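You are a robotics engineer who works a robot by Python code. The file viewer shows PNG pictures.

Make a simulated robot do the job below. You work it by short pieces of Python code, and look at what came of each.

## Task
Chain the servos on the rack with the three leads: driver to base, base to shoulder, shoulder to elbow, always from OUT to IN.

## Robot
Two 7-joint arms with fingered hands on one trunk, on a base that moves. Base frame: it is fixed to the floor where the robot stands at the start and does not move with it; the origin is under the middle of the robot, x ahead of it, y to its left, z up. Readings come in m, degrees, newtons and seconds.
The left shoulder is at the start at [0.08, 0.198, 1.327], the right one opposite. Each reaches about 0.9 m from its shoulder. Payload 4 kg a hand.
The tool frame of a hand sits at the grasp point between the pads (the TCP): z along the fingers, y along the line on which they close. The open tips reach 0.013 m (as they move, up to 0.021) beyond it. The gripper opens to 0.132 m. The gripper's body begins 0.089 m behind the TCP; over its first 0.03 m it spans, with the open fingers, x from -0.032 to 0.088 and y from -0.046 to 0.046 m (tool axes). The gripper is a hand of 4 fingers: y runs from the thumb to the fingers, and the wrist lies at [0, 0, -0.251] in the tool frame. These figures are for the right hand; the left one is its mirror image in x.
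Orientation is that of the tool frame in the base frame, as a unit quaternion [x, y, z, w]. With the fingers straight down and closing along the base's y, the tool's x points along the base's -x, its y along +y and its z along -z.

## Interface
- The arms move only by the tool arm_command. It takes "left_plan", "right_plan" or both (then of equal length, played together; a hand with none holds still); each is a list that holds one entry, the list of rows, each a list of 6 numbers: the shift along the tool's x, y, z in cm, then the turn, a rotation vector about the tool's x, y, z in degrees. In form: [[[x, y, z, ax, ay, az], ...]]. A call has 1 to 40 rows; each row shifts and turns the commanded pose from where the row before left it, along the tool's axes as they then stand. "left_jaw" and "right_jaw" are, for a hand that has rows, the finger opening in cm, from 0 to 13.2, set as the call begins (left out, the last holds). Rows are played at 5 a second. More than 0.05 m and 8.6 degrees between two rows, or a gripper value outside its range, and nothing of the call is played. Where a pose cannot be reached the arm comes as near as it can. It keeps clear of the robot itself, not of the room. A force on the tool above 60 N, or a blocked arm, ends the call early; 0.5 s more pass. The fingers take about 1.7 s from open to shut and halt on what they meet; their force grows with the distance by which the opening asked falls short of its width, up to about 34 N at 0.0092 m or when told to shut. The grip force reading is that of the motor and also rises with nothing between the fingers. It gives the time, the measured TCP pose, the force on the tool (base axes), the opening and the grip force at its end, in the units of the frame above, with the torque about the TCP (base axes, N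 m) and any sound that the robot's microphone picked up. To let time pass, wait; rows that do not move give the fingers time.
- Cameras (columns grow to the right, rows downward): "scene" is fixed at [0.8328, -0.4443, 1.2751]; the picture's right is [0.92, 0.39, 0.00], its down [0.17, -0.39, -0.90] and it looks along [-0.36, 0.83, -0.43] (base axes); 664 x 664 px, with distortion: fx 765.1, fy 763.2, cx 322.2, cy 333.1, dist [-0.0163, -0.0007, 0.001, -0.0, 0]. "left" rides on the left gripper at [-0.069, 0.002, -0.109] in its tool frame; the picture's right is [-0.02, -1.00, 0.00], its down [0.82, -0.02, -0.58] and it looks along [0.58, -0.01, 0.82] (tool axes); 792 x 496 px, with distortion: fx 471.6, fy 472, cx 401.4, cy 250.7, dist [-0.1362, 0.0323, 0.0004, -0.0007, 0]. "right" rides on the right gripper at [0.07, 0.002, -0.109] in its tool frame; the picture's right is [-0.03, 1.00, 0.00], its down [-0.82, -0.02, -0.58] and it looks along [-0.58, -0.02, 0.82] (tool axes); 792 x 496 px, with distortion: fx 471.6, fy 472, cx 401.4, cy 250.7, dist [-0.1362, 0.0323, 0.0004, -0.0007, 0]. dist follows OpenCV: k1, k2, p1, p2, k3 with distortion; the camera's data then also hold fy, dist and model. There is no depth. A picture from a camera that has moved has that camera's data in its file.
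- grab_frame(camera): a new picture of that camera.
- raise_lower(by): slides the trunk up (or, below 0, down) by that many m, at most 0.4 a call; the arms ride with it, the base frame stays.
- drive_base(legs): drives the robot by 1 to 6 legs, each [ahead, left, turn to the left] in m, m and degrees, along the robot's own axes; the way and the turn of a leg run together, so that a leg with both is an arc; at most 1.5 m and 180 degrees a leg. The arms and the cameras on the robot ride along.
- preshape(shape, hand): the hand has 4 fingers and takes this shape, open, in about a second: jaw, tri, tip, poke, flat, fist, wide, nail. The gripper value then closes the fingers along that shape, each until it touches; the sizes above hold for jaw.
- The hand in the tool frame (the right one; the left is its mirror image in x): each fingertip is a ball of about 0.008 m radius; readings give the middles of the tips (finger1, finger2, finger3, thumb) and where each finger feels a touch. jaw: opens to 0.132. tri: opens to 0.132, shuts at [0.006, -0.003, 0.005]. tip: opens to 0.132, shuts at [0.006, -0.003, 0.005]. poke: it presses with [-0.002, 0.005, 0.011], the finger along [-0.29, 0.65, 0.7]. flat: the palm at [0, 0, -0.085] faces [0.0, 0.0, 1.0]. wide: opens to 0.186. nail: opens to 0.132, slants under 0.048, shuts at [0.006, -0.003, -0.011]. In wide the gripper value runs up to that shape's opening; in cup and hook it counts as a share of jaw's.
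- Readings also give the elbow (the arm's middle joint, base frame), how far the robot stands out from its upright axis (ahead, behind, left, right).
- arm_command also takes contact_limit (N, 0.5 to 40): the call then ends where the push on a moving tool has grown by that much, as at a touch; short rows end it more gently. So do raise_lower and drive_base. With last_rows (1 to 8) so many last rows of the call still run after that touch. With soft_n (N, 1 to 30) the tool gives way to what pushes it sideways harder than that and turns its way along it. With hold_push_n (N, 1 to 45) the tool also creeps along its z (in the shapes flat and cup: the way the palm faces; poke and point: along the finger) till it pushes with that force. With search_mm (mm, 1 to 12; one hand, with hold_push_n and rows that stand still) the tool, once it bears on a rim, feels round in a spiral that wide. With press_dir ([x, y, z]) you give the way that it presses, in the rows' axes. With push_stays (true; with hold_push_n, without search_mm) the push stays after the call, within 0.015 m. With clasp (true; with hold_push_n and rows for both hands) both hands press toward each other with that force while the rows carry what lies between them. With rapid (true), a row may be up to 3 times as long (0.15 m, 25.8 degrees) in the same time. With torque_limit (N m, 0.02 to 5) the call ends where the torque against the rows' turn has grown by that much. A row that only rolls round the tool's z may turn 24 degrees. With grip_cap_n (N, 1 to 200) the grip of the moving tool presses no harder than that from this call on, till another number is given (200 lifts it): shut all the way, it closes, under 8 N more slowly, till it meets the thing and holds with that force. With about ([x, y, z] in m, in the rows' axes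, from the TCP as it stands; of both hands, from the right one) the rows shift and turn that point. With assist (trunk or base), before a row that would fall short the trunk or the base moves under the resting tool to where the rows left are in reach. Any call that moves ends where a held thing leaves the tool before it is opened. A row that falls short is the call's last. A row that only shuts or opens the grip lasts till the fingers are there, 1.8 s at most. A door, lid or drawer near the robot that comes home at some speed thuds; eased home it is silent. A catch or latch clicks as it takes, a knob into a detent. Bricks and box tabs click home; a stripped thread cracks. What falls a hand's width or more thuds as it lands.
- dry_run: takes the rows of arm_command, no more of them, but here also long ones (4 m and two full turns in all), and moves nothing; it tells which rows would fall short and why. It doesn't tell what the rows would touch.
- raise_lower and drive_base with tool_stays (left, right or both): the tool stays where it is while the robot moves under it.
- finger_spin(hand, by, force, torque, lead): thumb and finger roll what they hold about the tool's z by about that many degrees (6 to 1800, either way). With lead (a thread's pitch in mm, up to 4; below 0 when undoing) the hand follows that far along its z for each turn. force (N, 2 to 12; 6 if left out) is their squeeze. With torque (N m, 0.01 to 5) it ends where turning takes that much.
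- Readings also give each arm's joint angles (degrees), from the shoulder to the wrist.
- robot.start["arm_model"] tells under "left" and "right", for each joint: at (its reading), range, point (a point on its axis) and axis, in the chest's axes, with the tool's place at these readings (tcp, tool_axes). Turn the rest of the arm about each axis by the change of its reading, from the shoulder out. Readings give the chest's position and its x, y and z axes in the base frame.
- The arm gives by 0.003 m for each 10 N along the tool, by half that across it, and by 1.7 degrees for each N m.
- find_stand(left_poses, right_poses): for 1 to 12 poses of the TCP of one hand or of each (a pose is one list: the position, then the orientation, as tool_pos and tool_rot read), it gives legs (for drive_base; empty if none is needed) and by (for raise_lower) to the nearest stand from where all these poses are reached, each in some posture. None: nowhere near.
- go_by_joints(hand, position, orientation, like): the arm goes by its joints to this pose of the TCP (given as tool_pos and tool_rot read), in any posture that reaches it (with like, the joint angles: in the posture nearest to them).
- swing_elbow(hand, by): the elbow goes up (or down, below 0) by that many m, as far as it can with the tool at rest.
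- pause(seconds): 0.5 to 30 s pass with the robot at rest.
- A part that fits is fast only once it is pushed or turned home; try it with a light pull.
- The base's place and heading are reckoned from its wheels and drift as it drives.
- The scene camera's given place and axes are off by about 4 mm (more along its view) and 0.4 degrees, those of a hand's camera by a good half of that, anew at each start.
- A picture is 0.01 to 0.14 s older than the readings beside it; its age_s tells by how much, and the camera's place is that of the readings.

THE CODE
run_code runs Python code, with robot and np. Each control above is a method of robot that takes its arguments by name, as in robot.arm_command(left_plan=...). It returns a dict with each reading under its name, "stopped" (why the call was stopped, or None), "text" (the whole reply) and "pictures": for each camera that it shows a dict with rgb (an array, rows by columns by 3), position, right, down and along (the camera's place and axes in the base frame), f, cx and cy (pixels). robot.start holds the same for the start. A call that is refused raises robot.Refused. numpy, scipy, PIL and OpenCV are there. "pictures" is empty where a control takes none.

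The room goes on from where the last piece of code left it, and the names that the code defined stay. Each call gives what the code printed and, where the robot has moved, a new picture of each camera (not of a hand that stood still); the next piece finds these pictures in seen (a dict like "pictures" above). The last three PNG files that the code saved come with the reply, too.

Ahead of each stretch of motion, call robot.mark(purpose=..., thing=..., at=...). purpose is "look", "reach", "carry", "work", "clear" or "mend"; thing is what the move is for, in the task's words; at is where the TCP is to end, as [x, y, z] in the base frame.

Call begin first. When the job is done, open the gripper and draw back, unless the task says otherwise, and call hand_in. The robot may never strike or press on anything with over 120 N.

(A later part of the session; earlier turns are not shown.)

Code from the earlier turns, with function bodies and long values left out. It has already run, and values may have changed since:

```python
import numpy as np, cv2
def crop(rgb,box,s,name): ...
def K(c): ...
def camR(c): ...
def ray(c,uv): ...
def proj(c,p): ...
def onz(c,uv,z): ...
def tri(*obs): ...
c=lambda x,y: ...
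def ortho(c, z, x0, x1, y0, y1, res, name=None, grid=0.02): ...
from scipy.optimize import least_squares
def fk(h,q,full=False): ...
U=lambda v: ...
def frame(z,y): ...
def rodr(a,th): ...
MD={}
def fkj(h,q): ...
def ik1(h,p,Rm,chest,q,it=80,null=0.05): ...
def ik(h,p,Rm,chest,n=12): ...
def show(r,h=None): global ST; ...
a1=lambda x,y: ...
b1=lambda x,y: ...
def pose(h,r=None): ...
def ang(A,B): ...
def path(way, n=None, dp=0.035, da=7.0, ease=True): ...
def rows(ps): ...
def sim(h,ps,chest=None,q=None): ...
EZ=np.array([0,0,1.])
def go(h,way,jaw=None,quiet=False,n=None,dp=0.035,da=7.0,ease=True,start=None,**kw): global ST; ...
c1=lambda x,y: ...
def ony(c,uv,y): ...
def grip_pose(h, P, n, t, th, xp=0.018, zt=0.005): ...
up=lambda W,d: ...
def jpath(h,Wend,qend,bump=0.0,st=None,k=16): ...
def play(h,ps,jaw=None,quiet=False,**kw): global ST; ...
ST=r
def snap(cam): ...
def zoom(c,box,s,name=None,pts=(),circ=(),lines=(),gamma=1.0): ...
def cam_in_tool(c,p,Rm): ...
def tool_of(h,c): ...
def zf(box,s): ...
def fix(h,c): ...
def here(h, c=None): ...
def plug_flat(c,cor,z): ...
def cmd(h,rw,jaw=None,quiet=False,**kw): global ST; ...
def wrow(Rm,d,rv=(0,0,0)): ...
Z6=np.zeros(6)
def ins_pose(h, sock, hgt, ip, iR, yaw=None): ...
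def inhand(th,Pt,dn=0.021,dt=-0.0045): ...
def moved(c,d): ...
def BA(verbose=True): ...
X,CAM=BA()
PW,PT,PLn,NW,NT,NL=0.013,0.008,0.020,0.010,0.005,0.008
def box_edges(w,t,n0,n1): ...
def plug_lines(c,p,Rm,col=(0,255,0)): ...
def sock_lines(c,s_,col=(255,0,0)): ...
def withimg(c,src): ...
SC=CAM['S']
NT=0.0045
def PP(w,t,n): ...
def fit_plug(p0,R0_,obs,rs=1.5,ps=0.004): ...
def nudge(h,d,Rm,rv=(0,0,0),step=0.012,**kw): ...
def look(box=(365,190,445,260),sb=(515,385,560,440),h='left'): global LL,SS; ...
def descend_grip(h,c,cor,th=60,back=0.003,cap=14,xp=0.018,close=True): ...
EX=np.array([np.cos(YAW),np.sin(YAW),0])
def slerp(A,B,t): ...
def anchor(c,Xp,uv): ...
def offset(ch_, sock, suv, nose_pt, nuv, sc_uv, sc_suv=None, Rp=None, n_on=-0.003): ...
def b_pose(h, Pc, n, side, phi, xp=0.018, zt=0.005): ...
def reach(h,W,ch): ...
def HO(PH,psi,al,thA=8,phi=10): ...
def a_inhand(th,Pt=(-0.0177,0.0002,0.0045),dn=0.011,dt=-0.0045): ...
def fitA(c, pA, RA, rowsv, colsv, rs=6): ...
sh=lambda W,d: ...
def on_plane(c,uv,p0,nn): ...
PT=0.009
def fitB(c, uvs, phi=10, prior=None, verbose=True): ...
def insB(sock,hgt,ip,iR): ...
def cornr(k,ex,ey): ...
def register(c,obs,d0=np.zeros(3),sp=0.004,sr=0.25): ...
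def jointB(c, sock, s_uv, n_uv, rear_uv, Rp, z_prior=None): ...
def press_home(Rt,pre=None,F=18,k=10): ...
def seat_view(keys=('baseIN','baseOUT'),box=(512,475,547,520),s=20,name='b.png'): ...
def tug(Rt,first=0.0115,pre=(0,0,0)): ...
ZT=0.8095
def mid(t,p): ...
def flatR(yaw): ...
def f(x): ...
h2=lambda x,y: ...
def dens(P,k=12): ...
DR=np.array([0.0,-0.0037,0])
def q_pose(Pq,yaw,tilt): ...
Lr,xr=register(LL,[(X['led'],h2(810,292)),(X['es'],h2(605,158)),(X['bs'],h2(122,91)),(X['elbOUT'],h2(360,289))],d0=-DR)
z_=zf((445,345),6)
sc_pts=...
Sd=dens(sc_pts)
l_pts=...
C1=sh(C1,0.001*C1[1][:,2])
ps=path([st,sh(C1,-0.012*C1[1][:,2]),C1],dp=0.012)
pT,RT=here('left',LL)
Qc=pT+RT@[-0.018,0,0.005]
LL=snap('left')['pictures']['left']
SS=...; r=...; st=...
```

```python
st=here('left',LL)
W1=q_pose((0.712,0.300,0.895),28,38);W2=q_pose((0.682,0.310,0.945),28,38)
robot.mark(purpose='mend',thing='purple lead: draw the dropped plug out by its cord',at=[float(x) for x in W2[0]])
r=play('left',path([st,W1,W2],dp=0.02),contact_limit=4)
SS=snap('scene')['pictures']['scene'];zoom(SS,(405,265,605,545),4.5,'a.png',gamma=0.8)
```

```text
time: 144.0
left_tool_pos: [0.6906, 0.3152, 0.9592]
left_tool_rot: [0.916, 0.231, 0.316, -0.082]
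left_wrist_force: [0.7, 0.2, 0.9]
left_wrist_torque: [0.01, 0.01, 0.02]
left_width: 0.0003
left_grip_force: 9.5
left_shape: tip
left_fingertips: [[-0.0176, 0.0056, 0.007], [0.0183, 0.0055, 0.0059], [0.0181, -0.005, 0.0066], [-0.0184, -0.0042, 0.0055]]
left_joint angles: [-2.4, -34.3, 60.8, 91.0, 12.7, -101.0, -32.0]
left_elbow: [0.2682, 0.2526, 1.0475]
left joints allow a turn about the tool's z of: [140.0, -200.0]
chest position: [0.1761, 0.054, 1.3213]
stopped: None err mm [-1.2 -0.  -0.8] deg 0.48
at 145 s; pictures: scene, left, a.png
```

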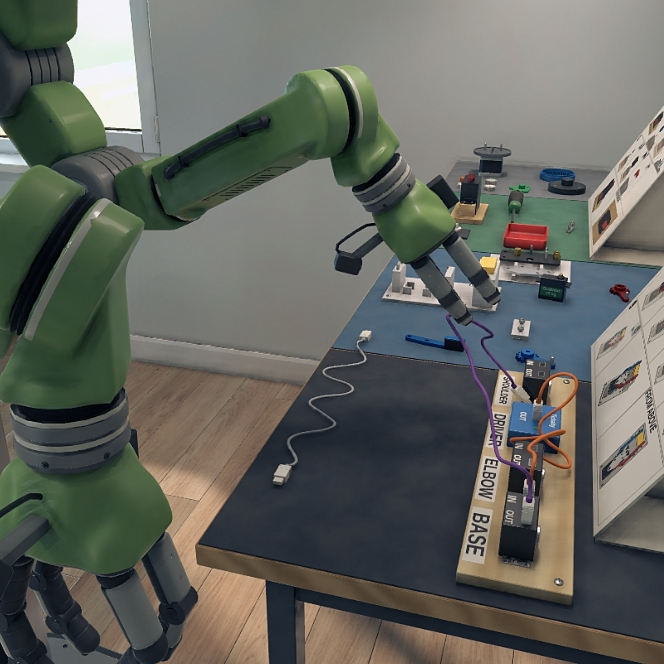

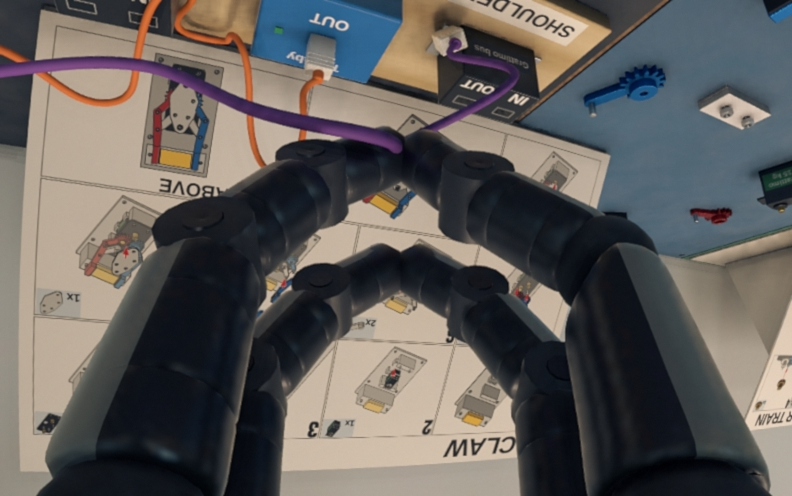

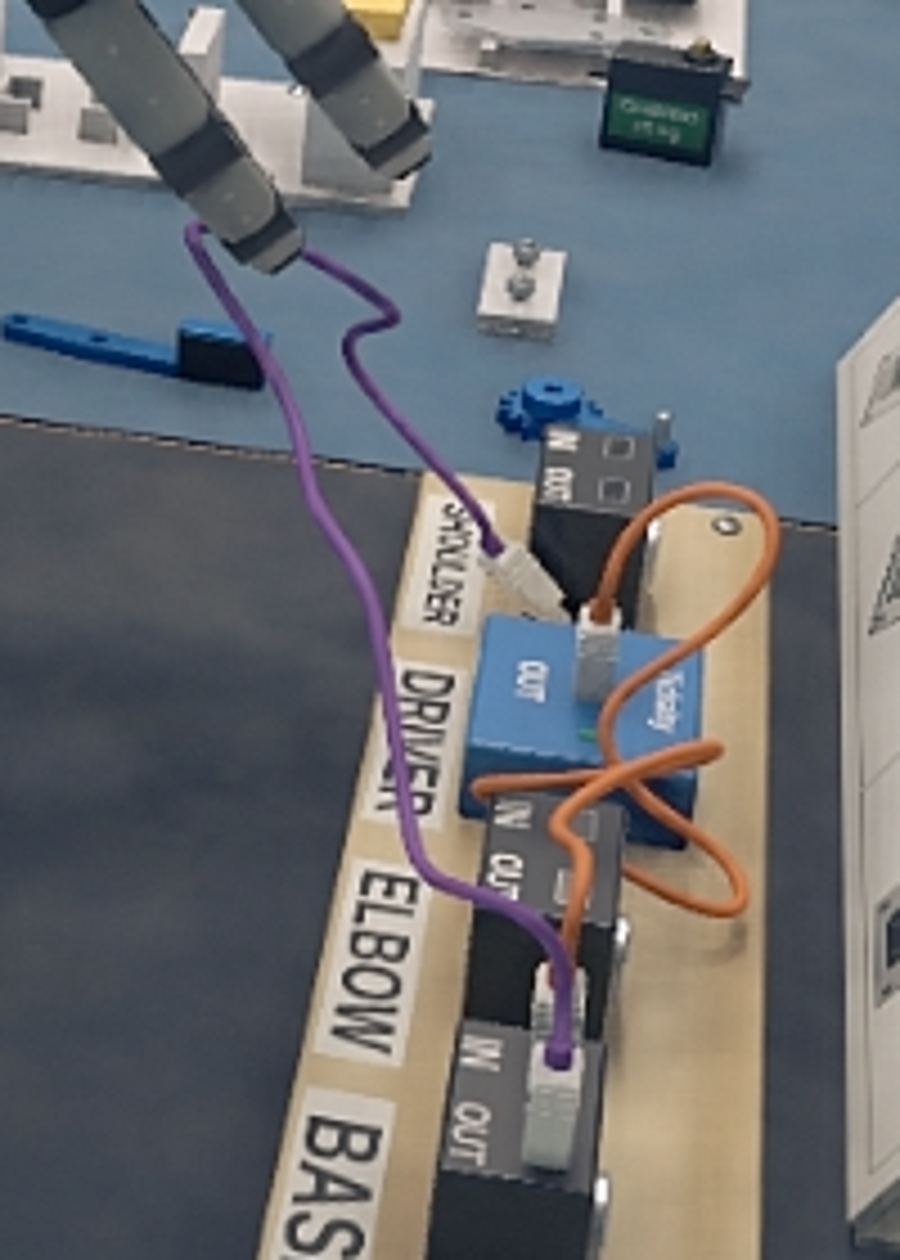

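```python
LL=seen['left'] if False else snap('left')['pictures']['left']
z_=zf((405,265),4.5);print(tri((moved(LL,xr),(448,42)),(SC,z_(530,585))))
st=here('left',LL)
Ws=[q_pose(p,28,38) for p in [(0.640,0.272,0.948),(0.606,0.228,0.922),(0.588,0.188,0.862)]]
ps=path([st]+Ws,dp=0.02)
d_=robot.dry_run(left_plan=[rows(ps)])['text'];print(d_)
if 'every row' in d_:
    robot.mark(purpose='mend',thing='purple lead: lay the dropped plug on the open table',at=[float(x) for x in Ws[-1][0]])
    r=play('left',ps)
    SS=snap('scene')['pictures']['scene'];zoom(SS,(360,330,580,540),5,'a.png',gamma=0.8)
```

```text
(array([0.7454, 0.376 , 0.8281]), [np.float64(0.8), np.float64(0.8)])
every row is in reach
left fingertips at the last pose, as now bent (base frame): [[0.592, 0.185, 0.86], [0.616, 0.198, 0.883], [0.612, 0.207, 0.883], [0.587, 0.194, 0.861]]
time: 147.1
left_tool_pos: [0.5994, 0.1945, 0.8771]
left_tool_rot: [0.918, 0.227, 0.316, -0.081]
left_wrist_force: [0.5, 0.4, 0.3]
left_wrist_torque: [0.03, 0.0, 0.0]
left_width: 0.0003
left_grip_force: 10.0
left_shape: tip
left_fingertips: [[-0.0183, 0.005, 0.0061], [0.0183, 0.0055, 0.0059], [0.0181, -0.005, 0.0066], [-0.0184, -0.0042, 0.0055]]
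left_joint angles: [-32.7, -45.9, 54.4, 94.0, -2.2, -99.7, -0.7]
left_elbow: [0.2028, 0.2862, 1.0433]
left joints allow a turn about the tool's z of: [170.0, -170.0]
chest position: [0.1769, 0.0542, 1.3213]
stopped: None err mm [1.6 1.3 0.1] deg 0.33
at 147 s; pictures: scene, left, a.png
```

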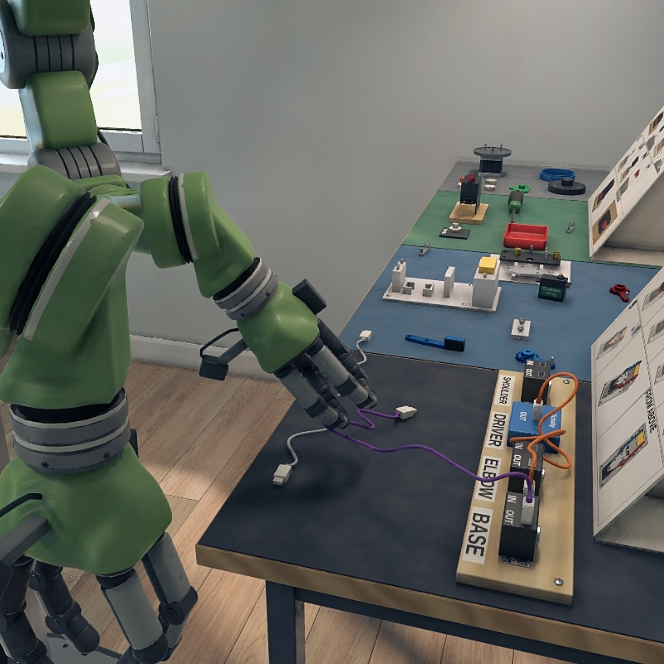

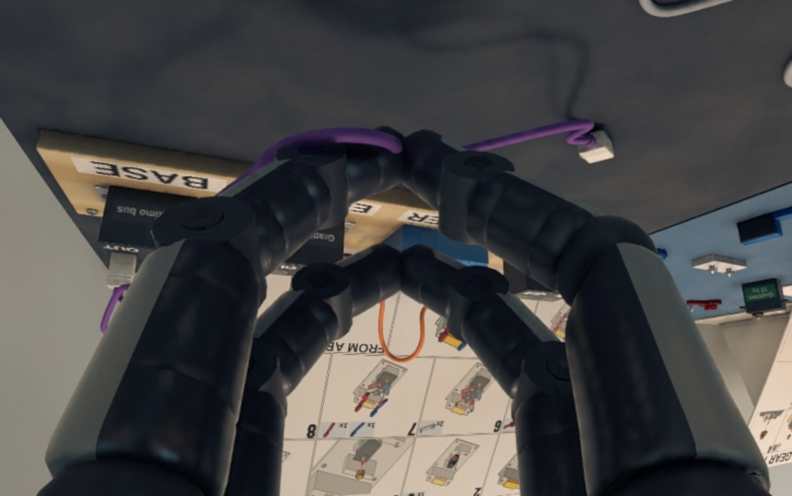

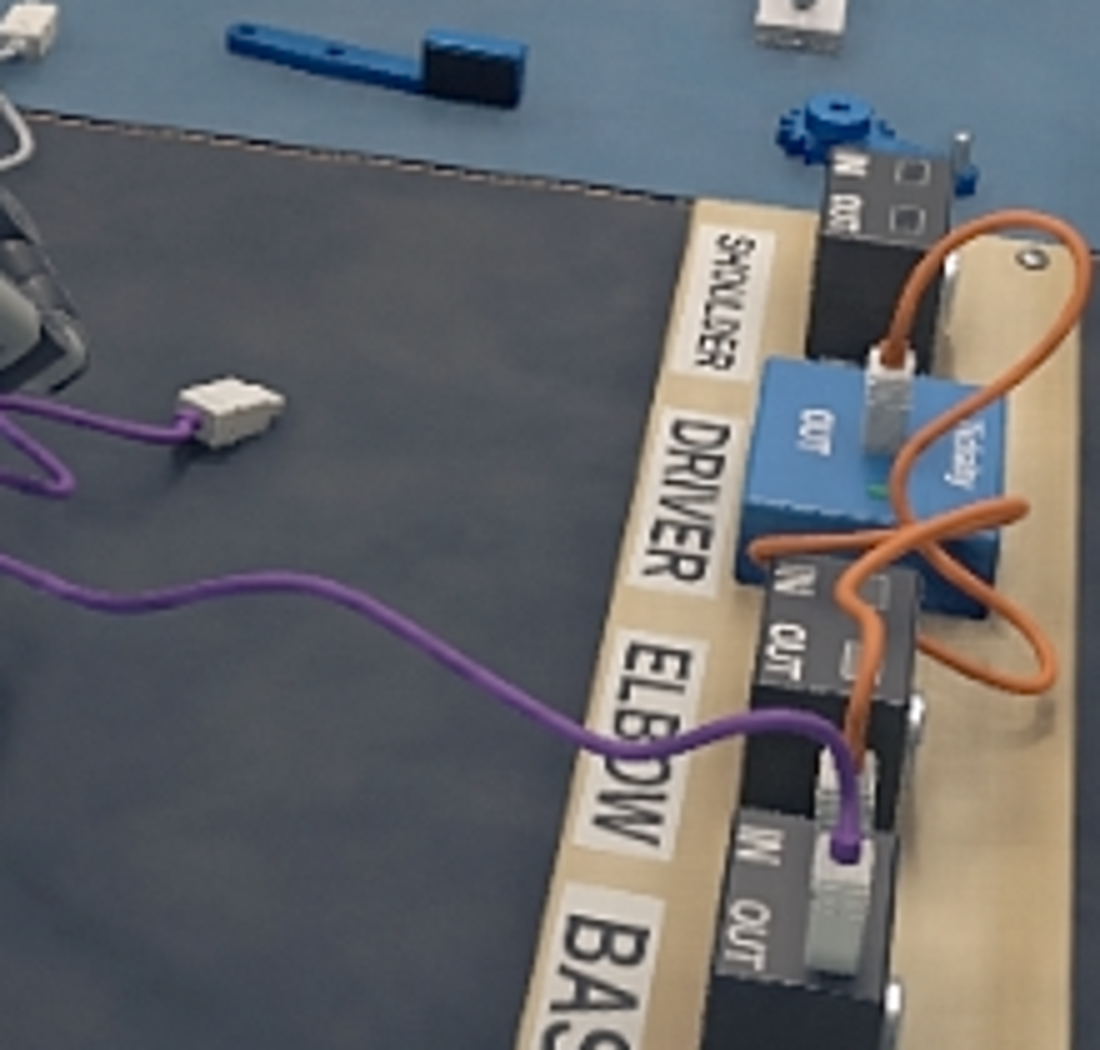

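```python
st=here('left')
W6=q_pose((0.592,0.188,0.817),28,38)
robot.mark(purpose='mend',thing='purple lead: lay its cord down and let go',at=[float(x) for x in W6[0]])
r=play('left',path([st,W6],dp=0.02),quiet=True);print(r['left_wrist_force'])
r=cmd('left',[Z6,Z6]+[wrow(W6[1],[0,0,d]) for d in (0.008,0.016,0.016,0.008)],jaw=2.6,quiet=True)
SS=snap('scene')['pictures']['scene'];zoom(SS,(340,330,560,540),5,'a.png',gamma=0.8)
```

```text
stopped: None err mm [-0.  -0.7  0.6] deg 0.4
[0.1, -0.3, 0.1]
at 151 s; pictures: scene, left, a.png
```

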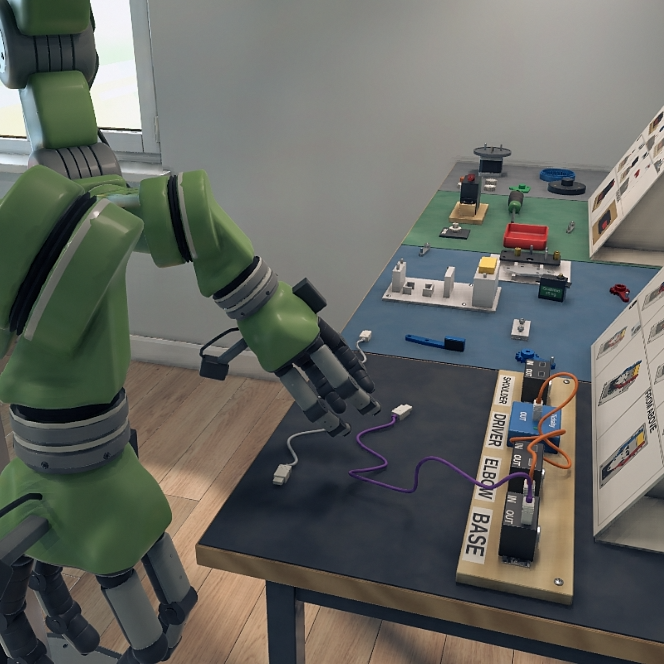

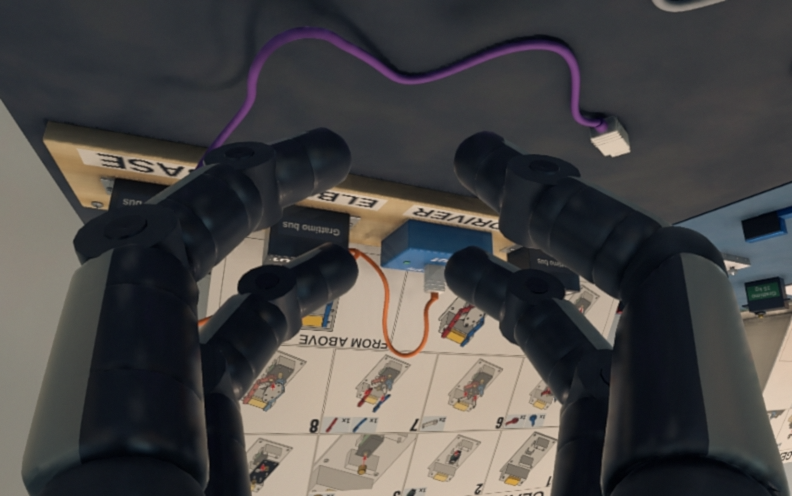

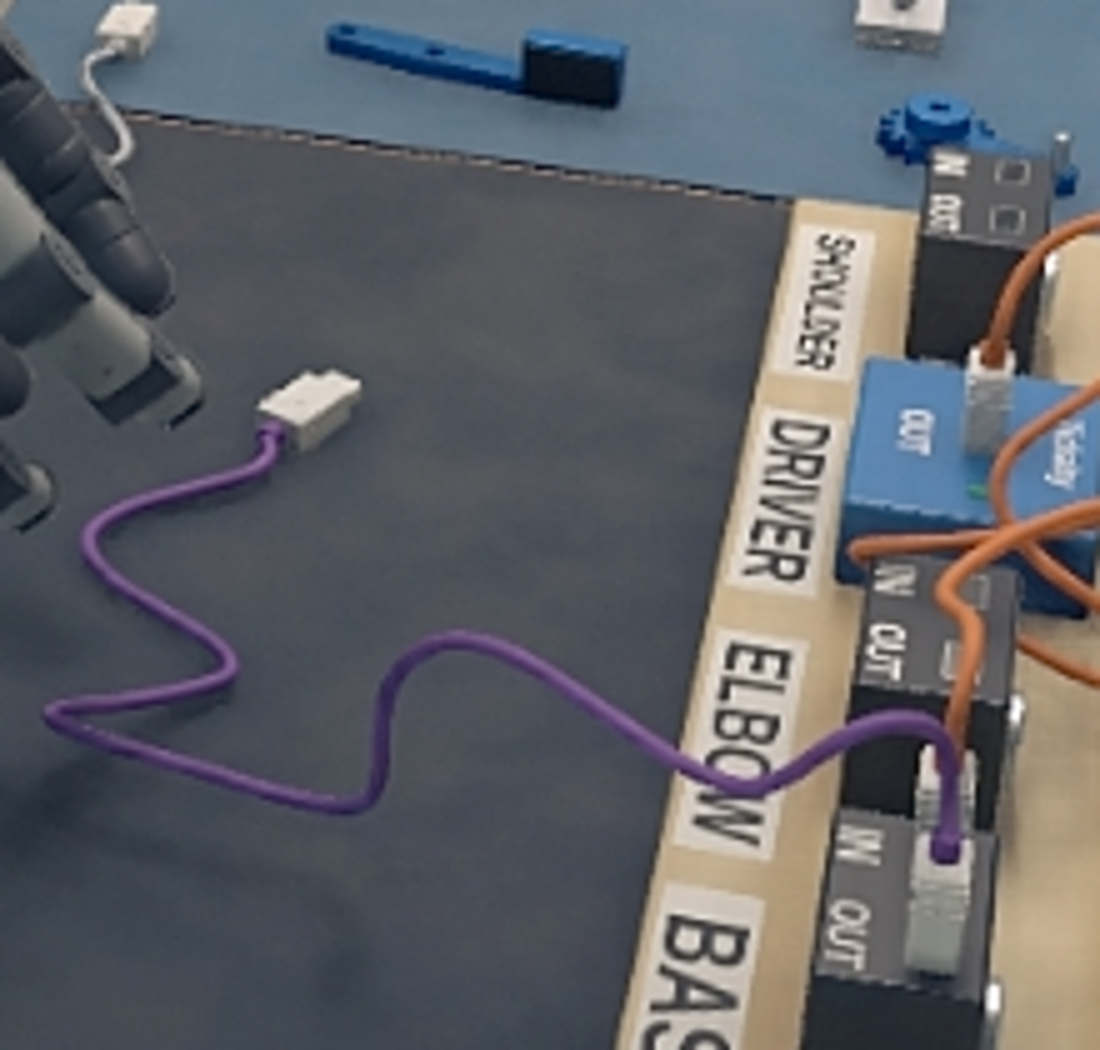

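```python
LL=snap('left')['pictures']['left'];SS=snap('scene')['pictures']['scene']
z_=zf((340,330),5)
ob=[(SC,PP(PW/2,PT/2,-NL-PLn),z_(257,407)),(SC,PP(-PW/2,PT/2,-NL-PLn),z_(299,423)),(SC,PP(PW/2,PT/2,-NL),z_(305,370)),(SC,PP(-PW/2,PT/2,-NL),z_(346,386)),(SC,PP(-NW/2,NT/2,0),z_(361,380))]
def f(x):
    p=np.array([x[0],x[1],ZT-0.0045]);Rm=flatR(x[2]);return np.concatenate([proj(c_,p+Rm@a)-uv for c_,a,uv in ob])
s_=least_squares(f,[0.62,0.33,1.4],x_scale=[1e-3,1e-3,1e-2]);print(s_.x[:2],np.degrees(s_.x[2]),s_.fun.round(1))
pD=np.array([*s_.x[:2],ZT-0.0045]);RD=flatR(s_.x[2]);pcD=pD+RD@PP(0,0,-0.018);print('centre',pcD)
zoom(moved(LL,xr),(560,95,660,175),9,'c.png',gamma=0.7,lines=plug_lines(moved(LL,xr),pD,RD))
st=here('left',LL);ch=ST['chest position']
for th in (60,66,70):
    G=grip_pose('left',np.r_[pcD[:2],ZT]-0.002*RD[:,2]+DR,RD[:,2],EZ,th)
    print(th,'wrist',(G[0]-0.251*G[1][:,2]).round(3),round(reach('left',G,ch),3),round(ang(G[1],st[1])),ik('left',*G,ch))
print(MD['left']['lo'],MD['left']['hi'],ST['left_joint angles'],pose('right')[0])
```

```text
[0.6185 0.3358] 73.82597828940803 [-0.4 -0.5  0.4 -0.1 -0.5  0.1  0.4  0.4 -0.   0.2]
centre [0.6135 0.3185 0.805 ]
60 wrist [0.554 0.109 0.953] 0.496 151 [(43, [-25, -11, 19, 81, 79, 120, -35]), (37, [-25, -27, 57, 49, -22, -113, -129])]
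66 wrist [0.55  0.095 0.93 ] 0.515 153 [(42, [-28, -10, 19, 75, 74, 122, -32]), (40, [-28, -24, 55, 45, -25, -116, -123])]
70 wrist [0.548 0.088 0.914] 0.528 154 [(41, [-29, -9, 19, 71, 70, 123, -29]), (40, [-29, -21, 52, 43, -27, -118, -120])]
[-107.  -66.  -26.    2. -164. -164. -172.] [107. 124.  95. 147. 164. 164. 172.] [-32.8, -45.9, 54.7, 94.0, -2.3, -99.4, -0.6] [ 0.5796 -0.185   0.8938]
at 151 s; pictures: c.png
```

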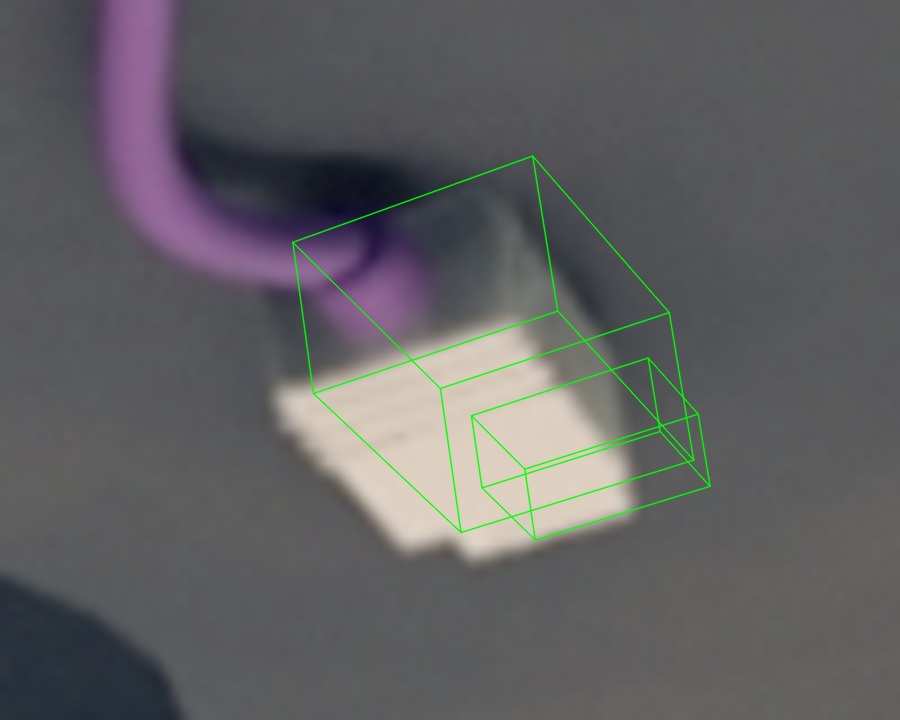

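```python
pT,RT=st;pT=pT+xr[:3]
L=[]
for zz in np.arange(-0.25,0.01,0.025): L.append((proj(SC,pT+RT@[0,0,zz]),proj(SC,pT+RT@[0.08,0,zz]),(255,255,0)))
for xx in (0,0.02,0.04,0.06,0.08): L.append((proj(SC,pT+RT@[xx,0,-0.25]),proj(SC,pT+RT@[xx,0,0]),(255,255,0)))
# table plane as it would lie in the tool frame for tilts 60 and 70
for th,col in ((60,(0,255,255)),(70,(255,0,0))):
    t_=np.radians(th);dn_=np.array([np.sin(t_),0,np.cos(t_)]);bk=np.array([np.cos(t_),0,-np.sin(t_)]);P_=np.array([0.018,0,0.005])+0.0085*dn_
    L.append((proj(SC,pT+RT@P_),proj(SC,pT+RT@(P_+0.27*bk)),col))
zoom(SS,(170,200,420,450),4.5,'a.png',gamma=0.7,lines=L)
```

```text
at 151 s; pictures: a.png
```

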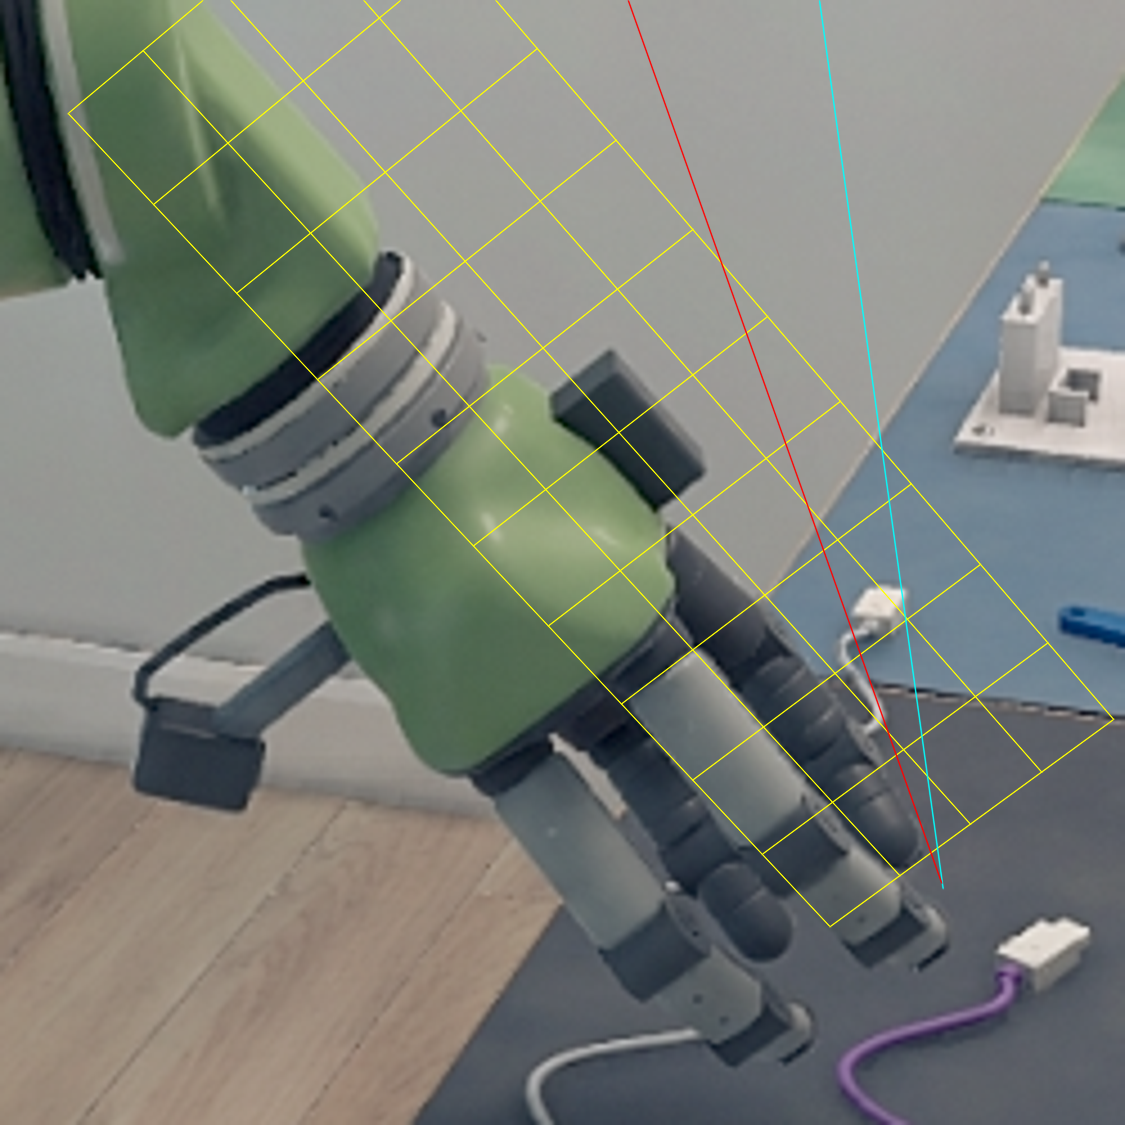

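```python
TH4=68
nD=np.array([np.cos(np.radians(72)),np.sin(np.radians(72)),0])
G=grip_pose('left',np.r_[pcD[:2],ZT]-0.002*nD+DR+[-0.001,0,0],nD,EZ,TH4)
Hv=up(G,0.028);st=here('left',LL)
qe,e=ik1('left',*Hv,np.array(ST['chest position']),[-29,-24,55,45,-25,-116,-123]);print(qe.round(0),e)
way=jpath('left',Hv,qe,bump=0.02,st=st)
ps=path(way)
for p,Rm in ps[::2]: print(p.round(3),'cam',(p+Rm@[-0.085,0,-0.109]).round(3),'wrist',(p-0.251*Rm[:,2]).round(3))
d_=robot.dry_run(left_plan=[rows(ps)])['text'];print(len(ps),d_)
if 'every row' in d_:
    robot.mark(purpose='reach',thing='free plug of the purple lead (base to shoulder)',at=[float(x) for x in G[0]])
    r=play('left',ps,jaw=2.4)
    LL=snap('left')['pictures']['left'];zoom(LL,(350,225,450,335),8,'c.png',gamma=0.7)
```

```text
[ -29.  -28.   56.   51.  -26. -118. -126.] 2.077037090527612e-13
[0.601 0.192 0.88 ] cam [0.482 0.129 0.912] wrist [0.462 0.12  1.076]
[0.602 0.199 0.877] cam [0.48  0.143 0.909] wrist [0.467 0.118 1.072]
[0.604 0.213 0.873] cam [0.478 0.167 0.908] wrist [0.475 0.114 1.065]
[0.606 0.226 0.871] cam [0.479 0.191 0.912] wrist [0.484 0.111 1.057]
[0.607 0.239 0.869] cam [0.482 0.212 0.921] wrist [0.492 0.108 1.049]
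[0.608 0.252 0.867] cam [0.488 0.23  0.932] wrist [0.499 0.105 1.039]
[0.609 0.263 0.865] cam [0.496 0.244 0.944] wrist [0.506 0.102 1.028]
[0.609 0.274 0.863] cam [0.509 0.254 0.956] wrist [0.514 0.1   1.016]
[0.61  0.285 0.861] cam [0.523 0.259 0.966] wrist [0.52  0.098 1.003]
[0.61  0.294 0.859] cam [0.541 0.261 0.974] wrist [0.526 0.096 0.989]
[0.611 0.303 0.858] cam [0.56  0.258 0.978] wrist [0.532 0.095 0.974]
[0.612 0.311 0.856] cam [0.58  0.253 0.978] wrist [0.538 0.094 0.959]
[0.613 0.315 0.856] cam [0.591 0.249 0.976] wrist [0.541 0.094 0.95 ]
25 every row is in reach
left fingertips at the last pose, as now bent (base frame): [[0.597, 0.332, 0.871], [0.593, 0.32, 0.837], [0.633, 0.308, 0.837], [0.637, 0.32, 0.871]]
time: 155.9
left_tool_pos: [0.6117, 0.3155, 0.857]
left_tool_rot: [-0.488, 0.671, 0.332, 0.45]
left_wrist_force: [0.7, 0.7, 0.0]
left_wrist_torque: [-0.03, -0.03, -0.03]
left_width: 0.0233
left_grip_force: 0.1
left_shape: tip
left_fingertips: [[-0.018, 0.0202, 0.0053], [0.0182, 0.0206, 0.0068], [0.0179, -0.02, 0.0048], [-0.0181, -0.0205, 0.0052]]
left_joint angles: [-29.2, -25.2, 50.1, 56.4, -25.6, -119.7, -127.2]
left_elbow: [0.2779, 0.2389, 1.0331]
left joints allow a turn about the tool's z of: [50.0, -300.0]
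chest position: [0.1771, 0.0541, 1.3213]
stopped: None err mm [-0.8  0.6  0.9] deg 0.47
at 156 s; pictures: scene, left, c.png
```

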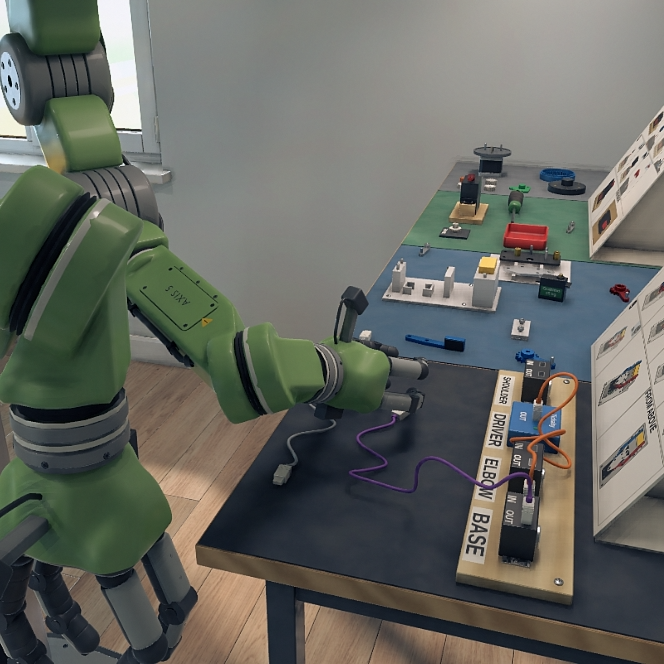

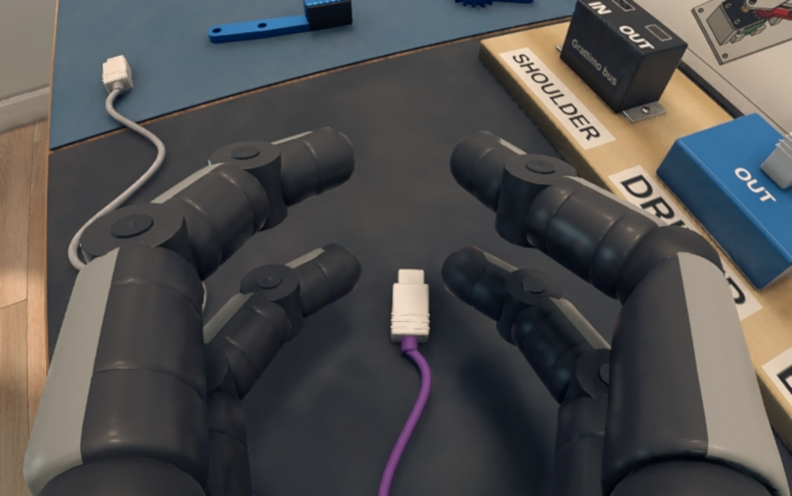

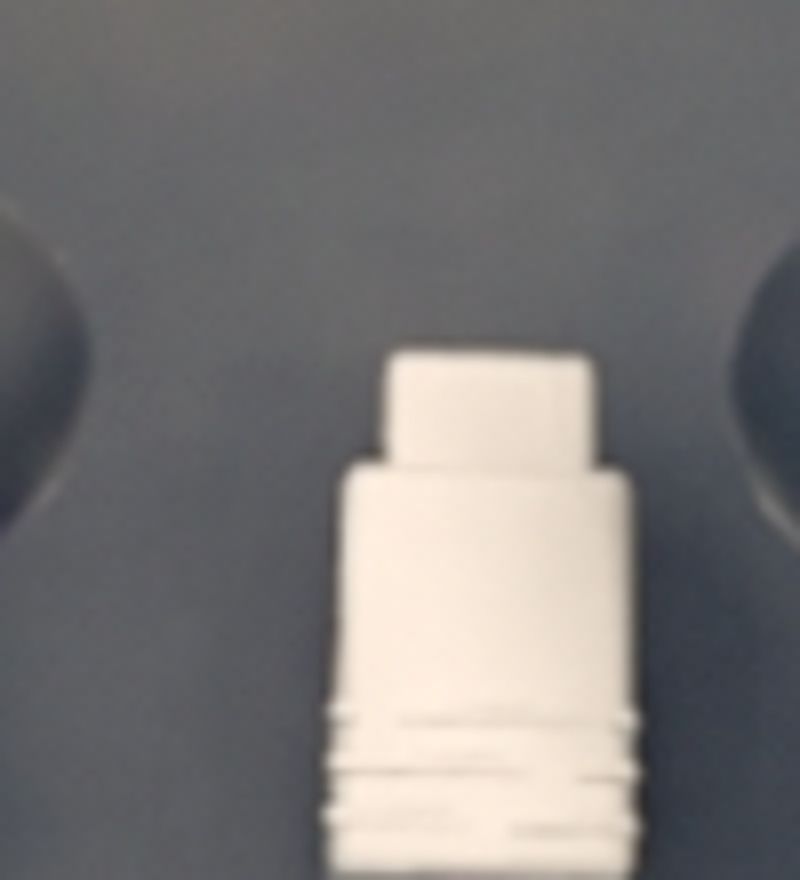

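```python
z_=zf((360,255),8)
cor=[z_(264,222),z_(555,230),z_(555,634),z_(245,627)]
zoom(LL,(360,255,460,365),8,'c.png',gamma=0.7,pts=cor)
pc,n=plug_flat(LL,cor,ZT)
```

```text
plug centre [0.6155 0.3115 0.8095] yaw 70.9 W 13.42 L 19.99
at 156 s; pictures: c.png
```

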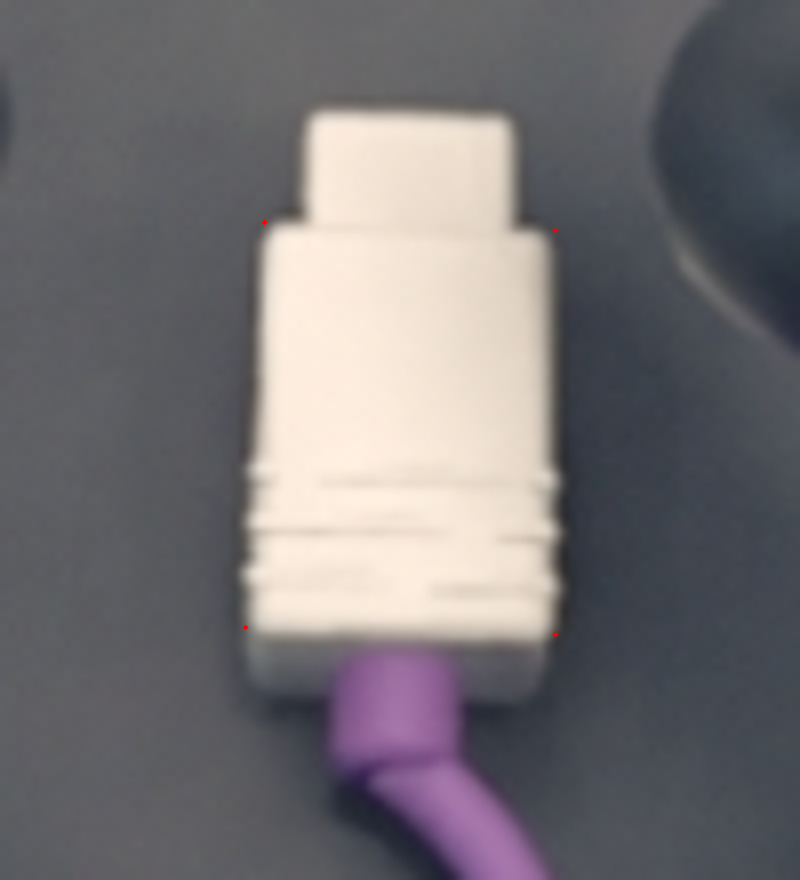

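```python
def descend2(h,c,cor,th,back=0.002,cl=4.5,xp=0.018,jaw=None):
    pc,n=plug_flat(c,cor,ZT)
    G=grip_pose(h,np.r_[pc[:2],ZT]-back*n,n,EZ,th,xp=xp)
    st=here(h,c);print('delta mm',((G[0]-st[0])*1000).round(1),round(ang(G[1],st[1]),2))
    ps=[st,up(G,0.010)]+[up(G,d) for d in (0.005,0.002,0.0,-0.0015,-0.003,-0.004,-0.005,-0.006)]
    r=play(h,ps,contact_limit=cl,quiet=True,jaw=jaw)
    print([l for l in r['text'].split('\n') if l.startswith(h) and any(k in l for k in ('tool_pos','touch','force','fingertips'))])
    return G,pc,n
G4,pc4,n4=descend2('left',LL,cor,TH4,jaw=2.0)
LL=snap('left')['pictures']['left'];pT,RT=here('left',LL);print('P z',(pT+RT@[0.018,0,0.005]))
zoom(LL,(340,200,460,320),7,'c.png',gamma=0.7,pts=[proj(LL,pT+RT@[0.018,0,0.005])])
```

```text
plug centre [0.6155 0.3115 0.8095] yaw 70.9 W 13.42 L 19.99
delta mm [  3.5  -2.5 -29. ] 1.39
stopped: stopped in row 8 (left hand): the force on the tool changed by as much as was asked; the commanded pose now lies on the row's line, as far along as the tool got err mm [-0.4  1.   4.4] deg 0.19
['left_tool_pos: [0.6151, 0.3126, 0.8265]', 'left_wrist_force: [-0.1, 0.8, 2.4]', 'left_grip_force: 0.1', 'left_fingertips: [[-0.018, 0.0182, 0.0043], [0.0177, 0.0183, 0.0054], [0.0179, -0.0176, 0.006], [-0.0179, -0.0173, 0.0047]]', 'left_touch: [-, [0.023, 0.0171, 0.0145], -, -]']
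P z [0.6155 0.3095 0.8083]
at 159 s; pictures: scene, left, c.png
```

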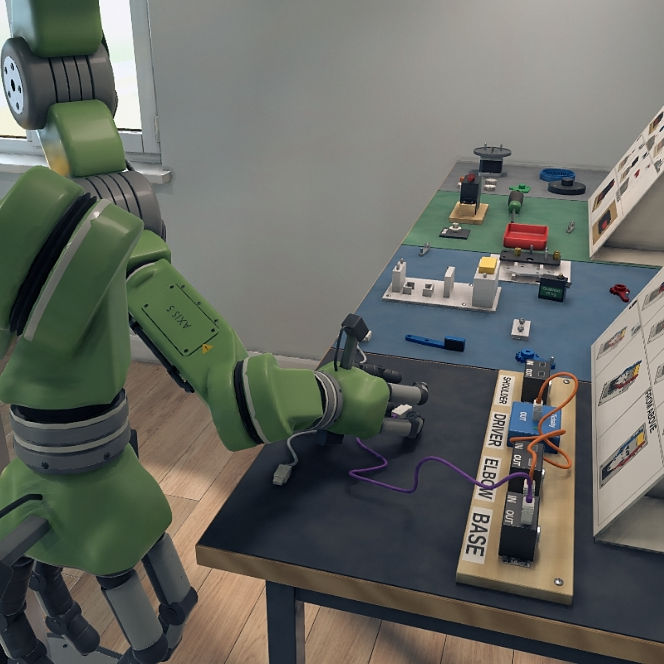

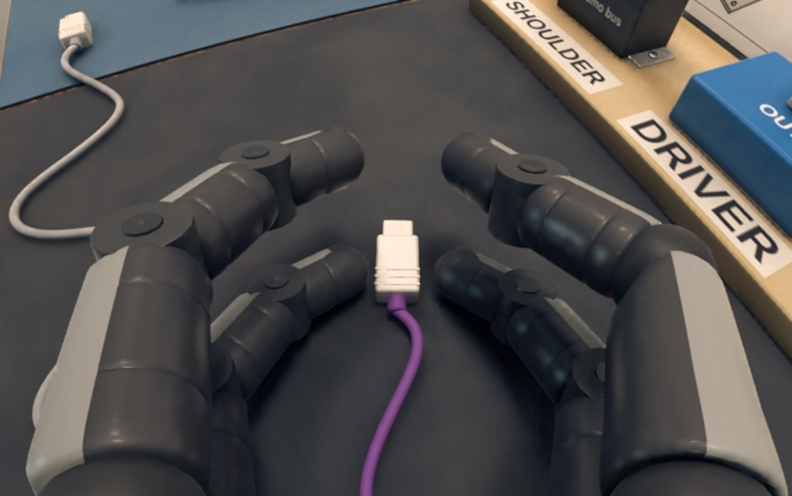

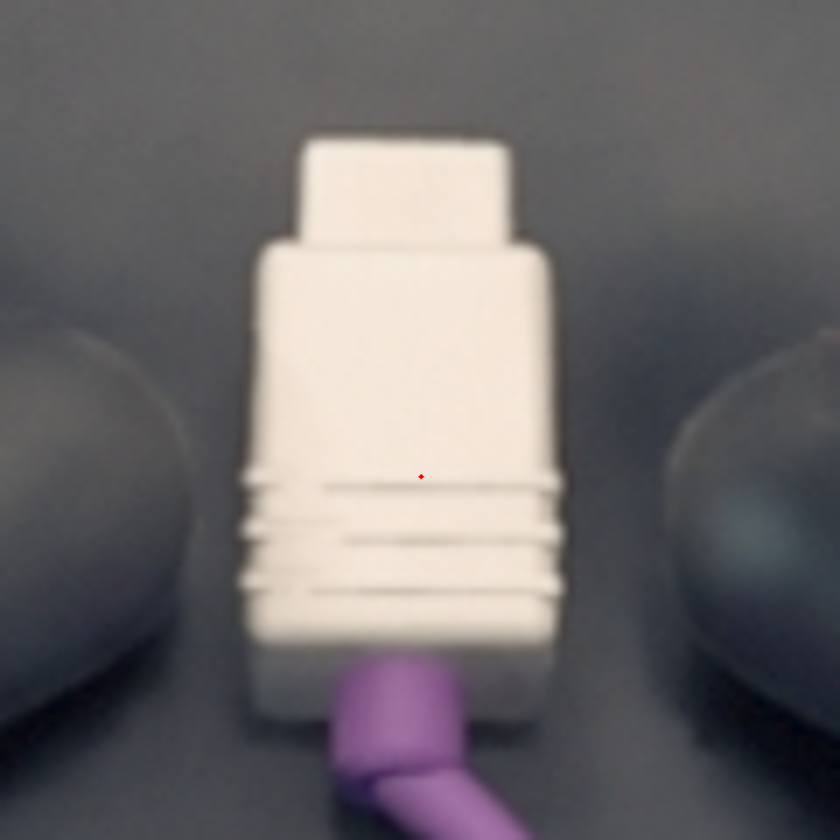

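```python
Rt=G4[1]
r=cmd('left',[wrow(Rt,-0.0008*EZ),Z6,Z6,Z6,Z6],jaw=0,grip_cap_n=14,hold_push_n=5,press_dir=Rt.T@-EZ)
LL=snap('left')['pictures']['left']
pT,RT=here('left',LL);print('P',pT+RT@[0.018,0,0.005])
ip4,iR4=inhand(TH4,[0.018,-0.0002,0.005],dn=0.020,dt=-0.003)
zoom(LL,(350,200,450,320),8,'c.png',gamma=0.7,lines=plug_lines(LL,pT+RT@ip4,RT@iR4))
```

```text
time: 160.3
left_tool_pos: [0.6166, 0.3124, 0.8274]
left_tool_rot: [-0.481, 0.674, 0.323, 0.458]
left_wrist_force: [1.8, 1.0, 5.0]
left_mean force: [1.14, 0.45, 4.32]
left_wrist_torque: [0.01, -0.09, 0.01]
left_width: 0.0025
left_grip_force: 13.8
left_shape: tip
left_fingertips: [[-0.0174, 0.006, 0.0043], [0.018, 0.0105, 0.0058], [0.0184, -0.0123, 0.0056], [-0.0187, -0.0056, 0.003]]
left_touch: [-, [0.0184, 0.0049, 0.0049], [0.0198, -0.0093, 0.0085], -]
left_joint angles: [-29.6, -21.9, 46.1, 52.1, -28.2, -115.1, -125.0]
left_elbow: [0.2883, 0.2315, 1.0276]
left joints allow a turn about the tool's z of: [50.0, -300.0]
chest position: [0.1769, 0.0539, 1.3213]
P [0.616  0.3105 0.808 ]
at 160 s; pictures: scene, left, c.png
```

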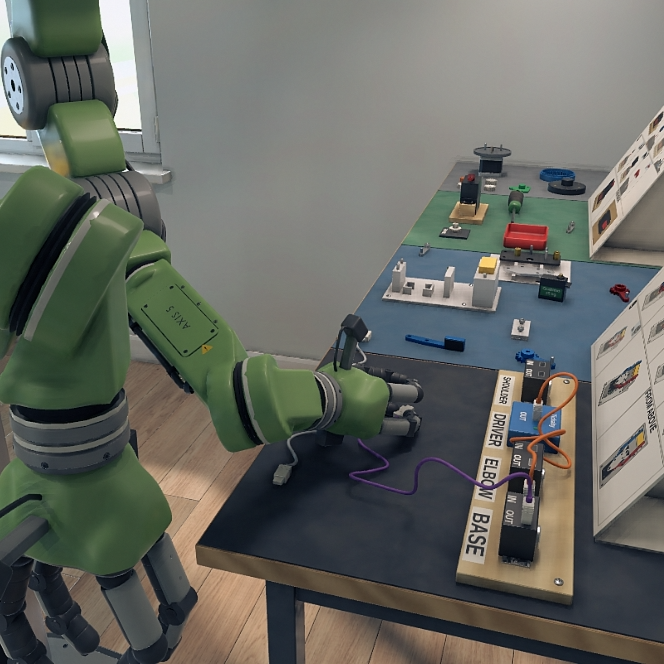

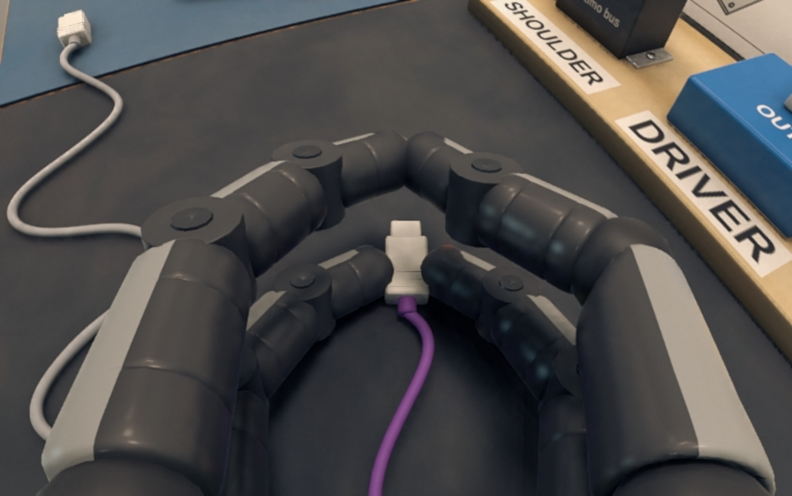

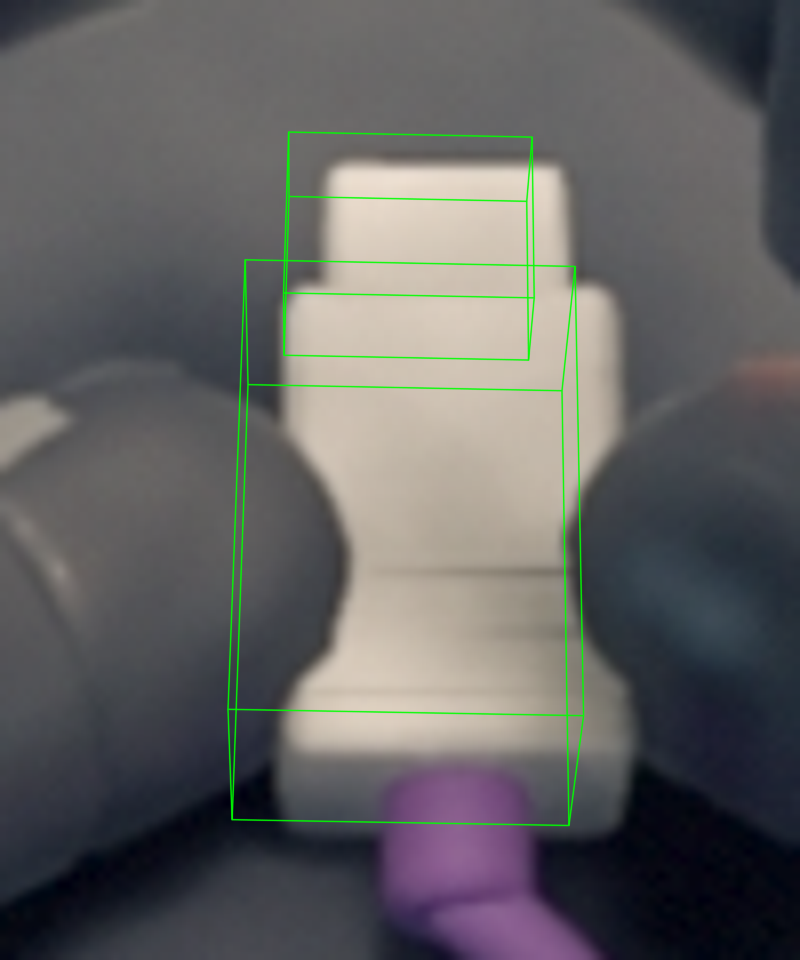

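```python
ip4,iR4=inhand(TH4,[0.018,-0.0007,0.005],dn=0.019,dt=-0.003)
DR=np.array([0.0,-0.0045,0.001])
I4=ins_pose('left',X['shIN']+DR,0.010,ip4,iR4)
st=(pT,RT)
pre4=sh(I4,-0.045*EX+np.array([0,-0.004,0.012]))
def mid(t,p): return (np.array(p),slerp(RT,I4[1],t))
way=[up(st,0.012),mid(0.15,(0.622,0.32,0.862)),mid(0.55,(0.65,0.365,0.885)),pre4]
ps=path([st]+way,da=6)
S=sim('left',ps);print(S[[0,len(S)//2,-1]].round(0),ang(RT,I4[1]),len(ps))
d_=robot.dry_run(left_plan=[rows(ps)])['text'];print(d_)
if 'every row' in d_:
    robot.mark(purpose='carry',thing='purple lead plug to the shoulder servo IN socket',at=[float(x) for x in I4[0]])
    r=play('left',ps)
    LL=snap('left')['pictures']['left'];SS=snap('scene')['pictures']['scene']
    pT,RT=here('left',LL)
    zoom(LL,(350,200,450,320),8,'c.png',gamma=0.7,lines=plug_lines(LL,pT+RT@ip4,RT@iR4));zoom(SS,(440,290,600,540),4.5,'a.png',gamma=0.8)
```

```text
[[ -29.  -23.   49.   49.  -28. -114. -125.    0.]
 [  -5.  -23.   63.   63.    8. -123.  -96.    0.]
 [  23.  -19.   56.   73.   41. -108.  -72.    0.]] 135.31075064779333 25
every row is in reach
left fingertips at the last pose, as now bent (base frame): [[0.678, 0.4, 0.876], [0.712, 0.399, 0.888], [0.71, 0.422, 0.887], [0.676, 0.411, 0.876]]
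time: 165.5
left_tool_pos: [0.693, 0.4064, 0.8858]
left_tool_rot: [0.98, 0.051, 0.19, -0.01]
left_wrist_force: [0.1, 0.4, 0.3]
left_wrist_torque: [-0.01, -0.02, -0.01]
left_width: 0.0025
left_grip_force: 14.2
left_shape: tip
left_fingertips: [[-0.0174, 0.006, 0.0043], [0.018, 0.0105, 0.0058], [0.0184, -0.0123, 0.0056], [-0.0187, -0.0056, 0.003]]
left_touch: [-, [0.0185, 0.0055, 0.0052], [0.0174, -0.0071, 0.0045], -]
left_joint angles: [22.5, -23.6, 65.2, 65.1, 38.7, -103.6, -73.9]
left_elbow: [0.3193, 0.278, 1.0659]
left joints allow a turn about the tool's z of: [100.0, -250.0]
chest position: [0.1769, 0.0539, 1.3221]
stopped: None err mm [ 1.2 -0.1 -2.5] deg 0.06
at 165 s; pictures: scene, left, c.png, a.png
```

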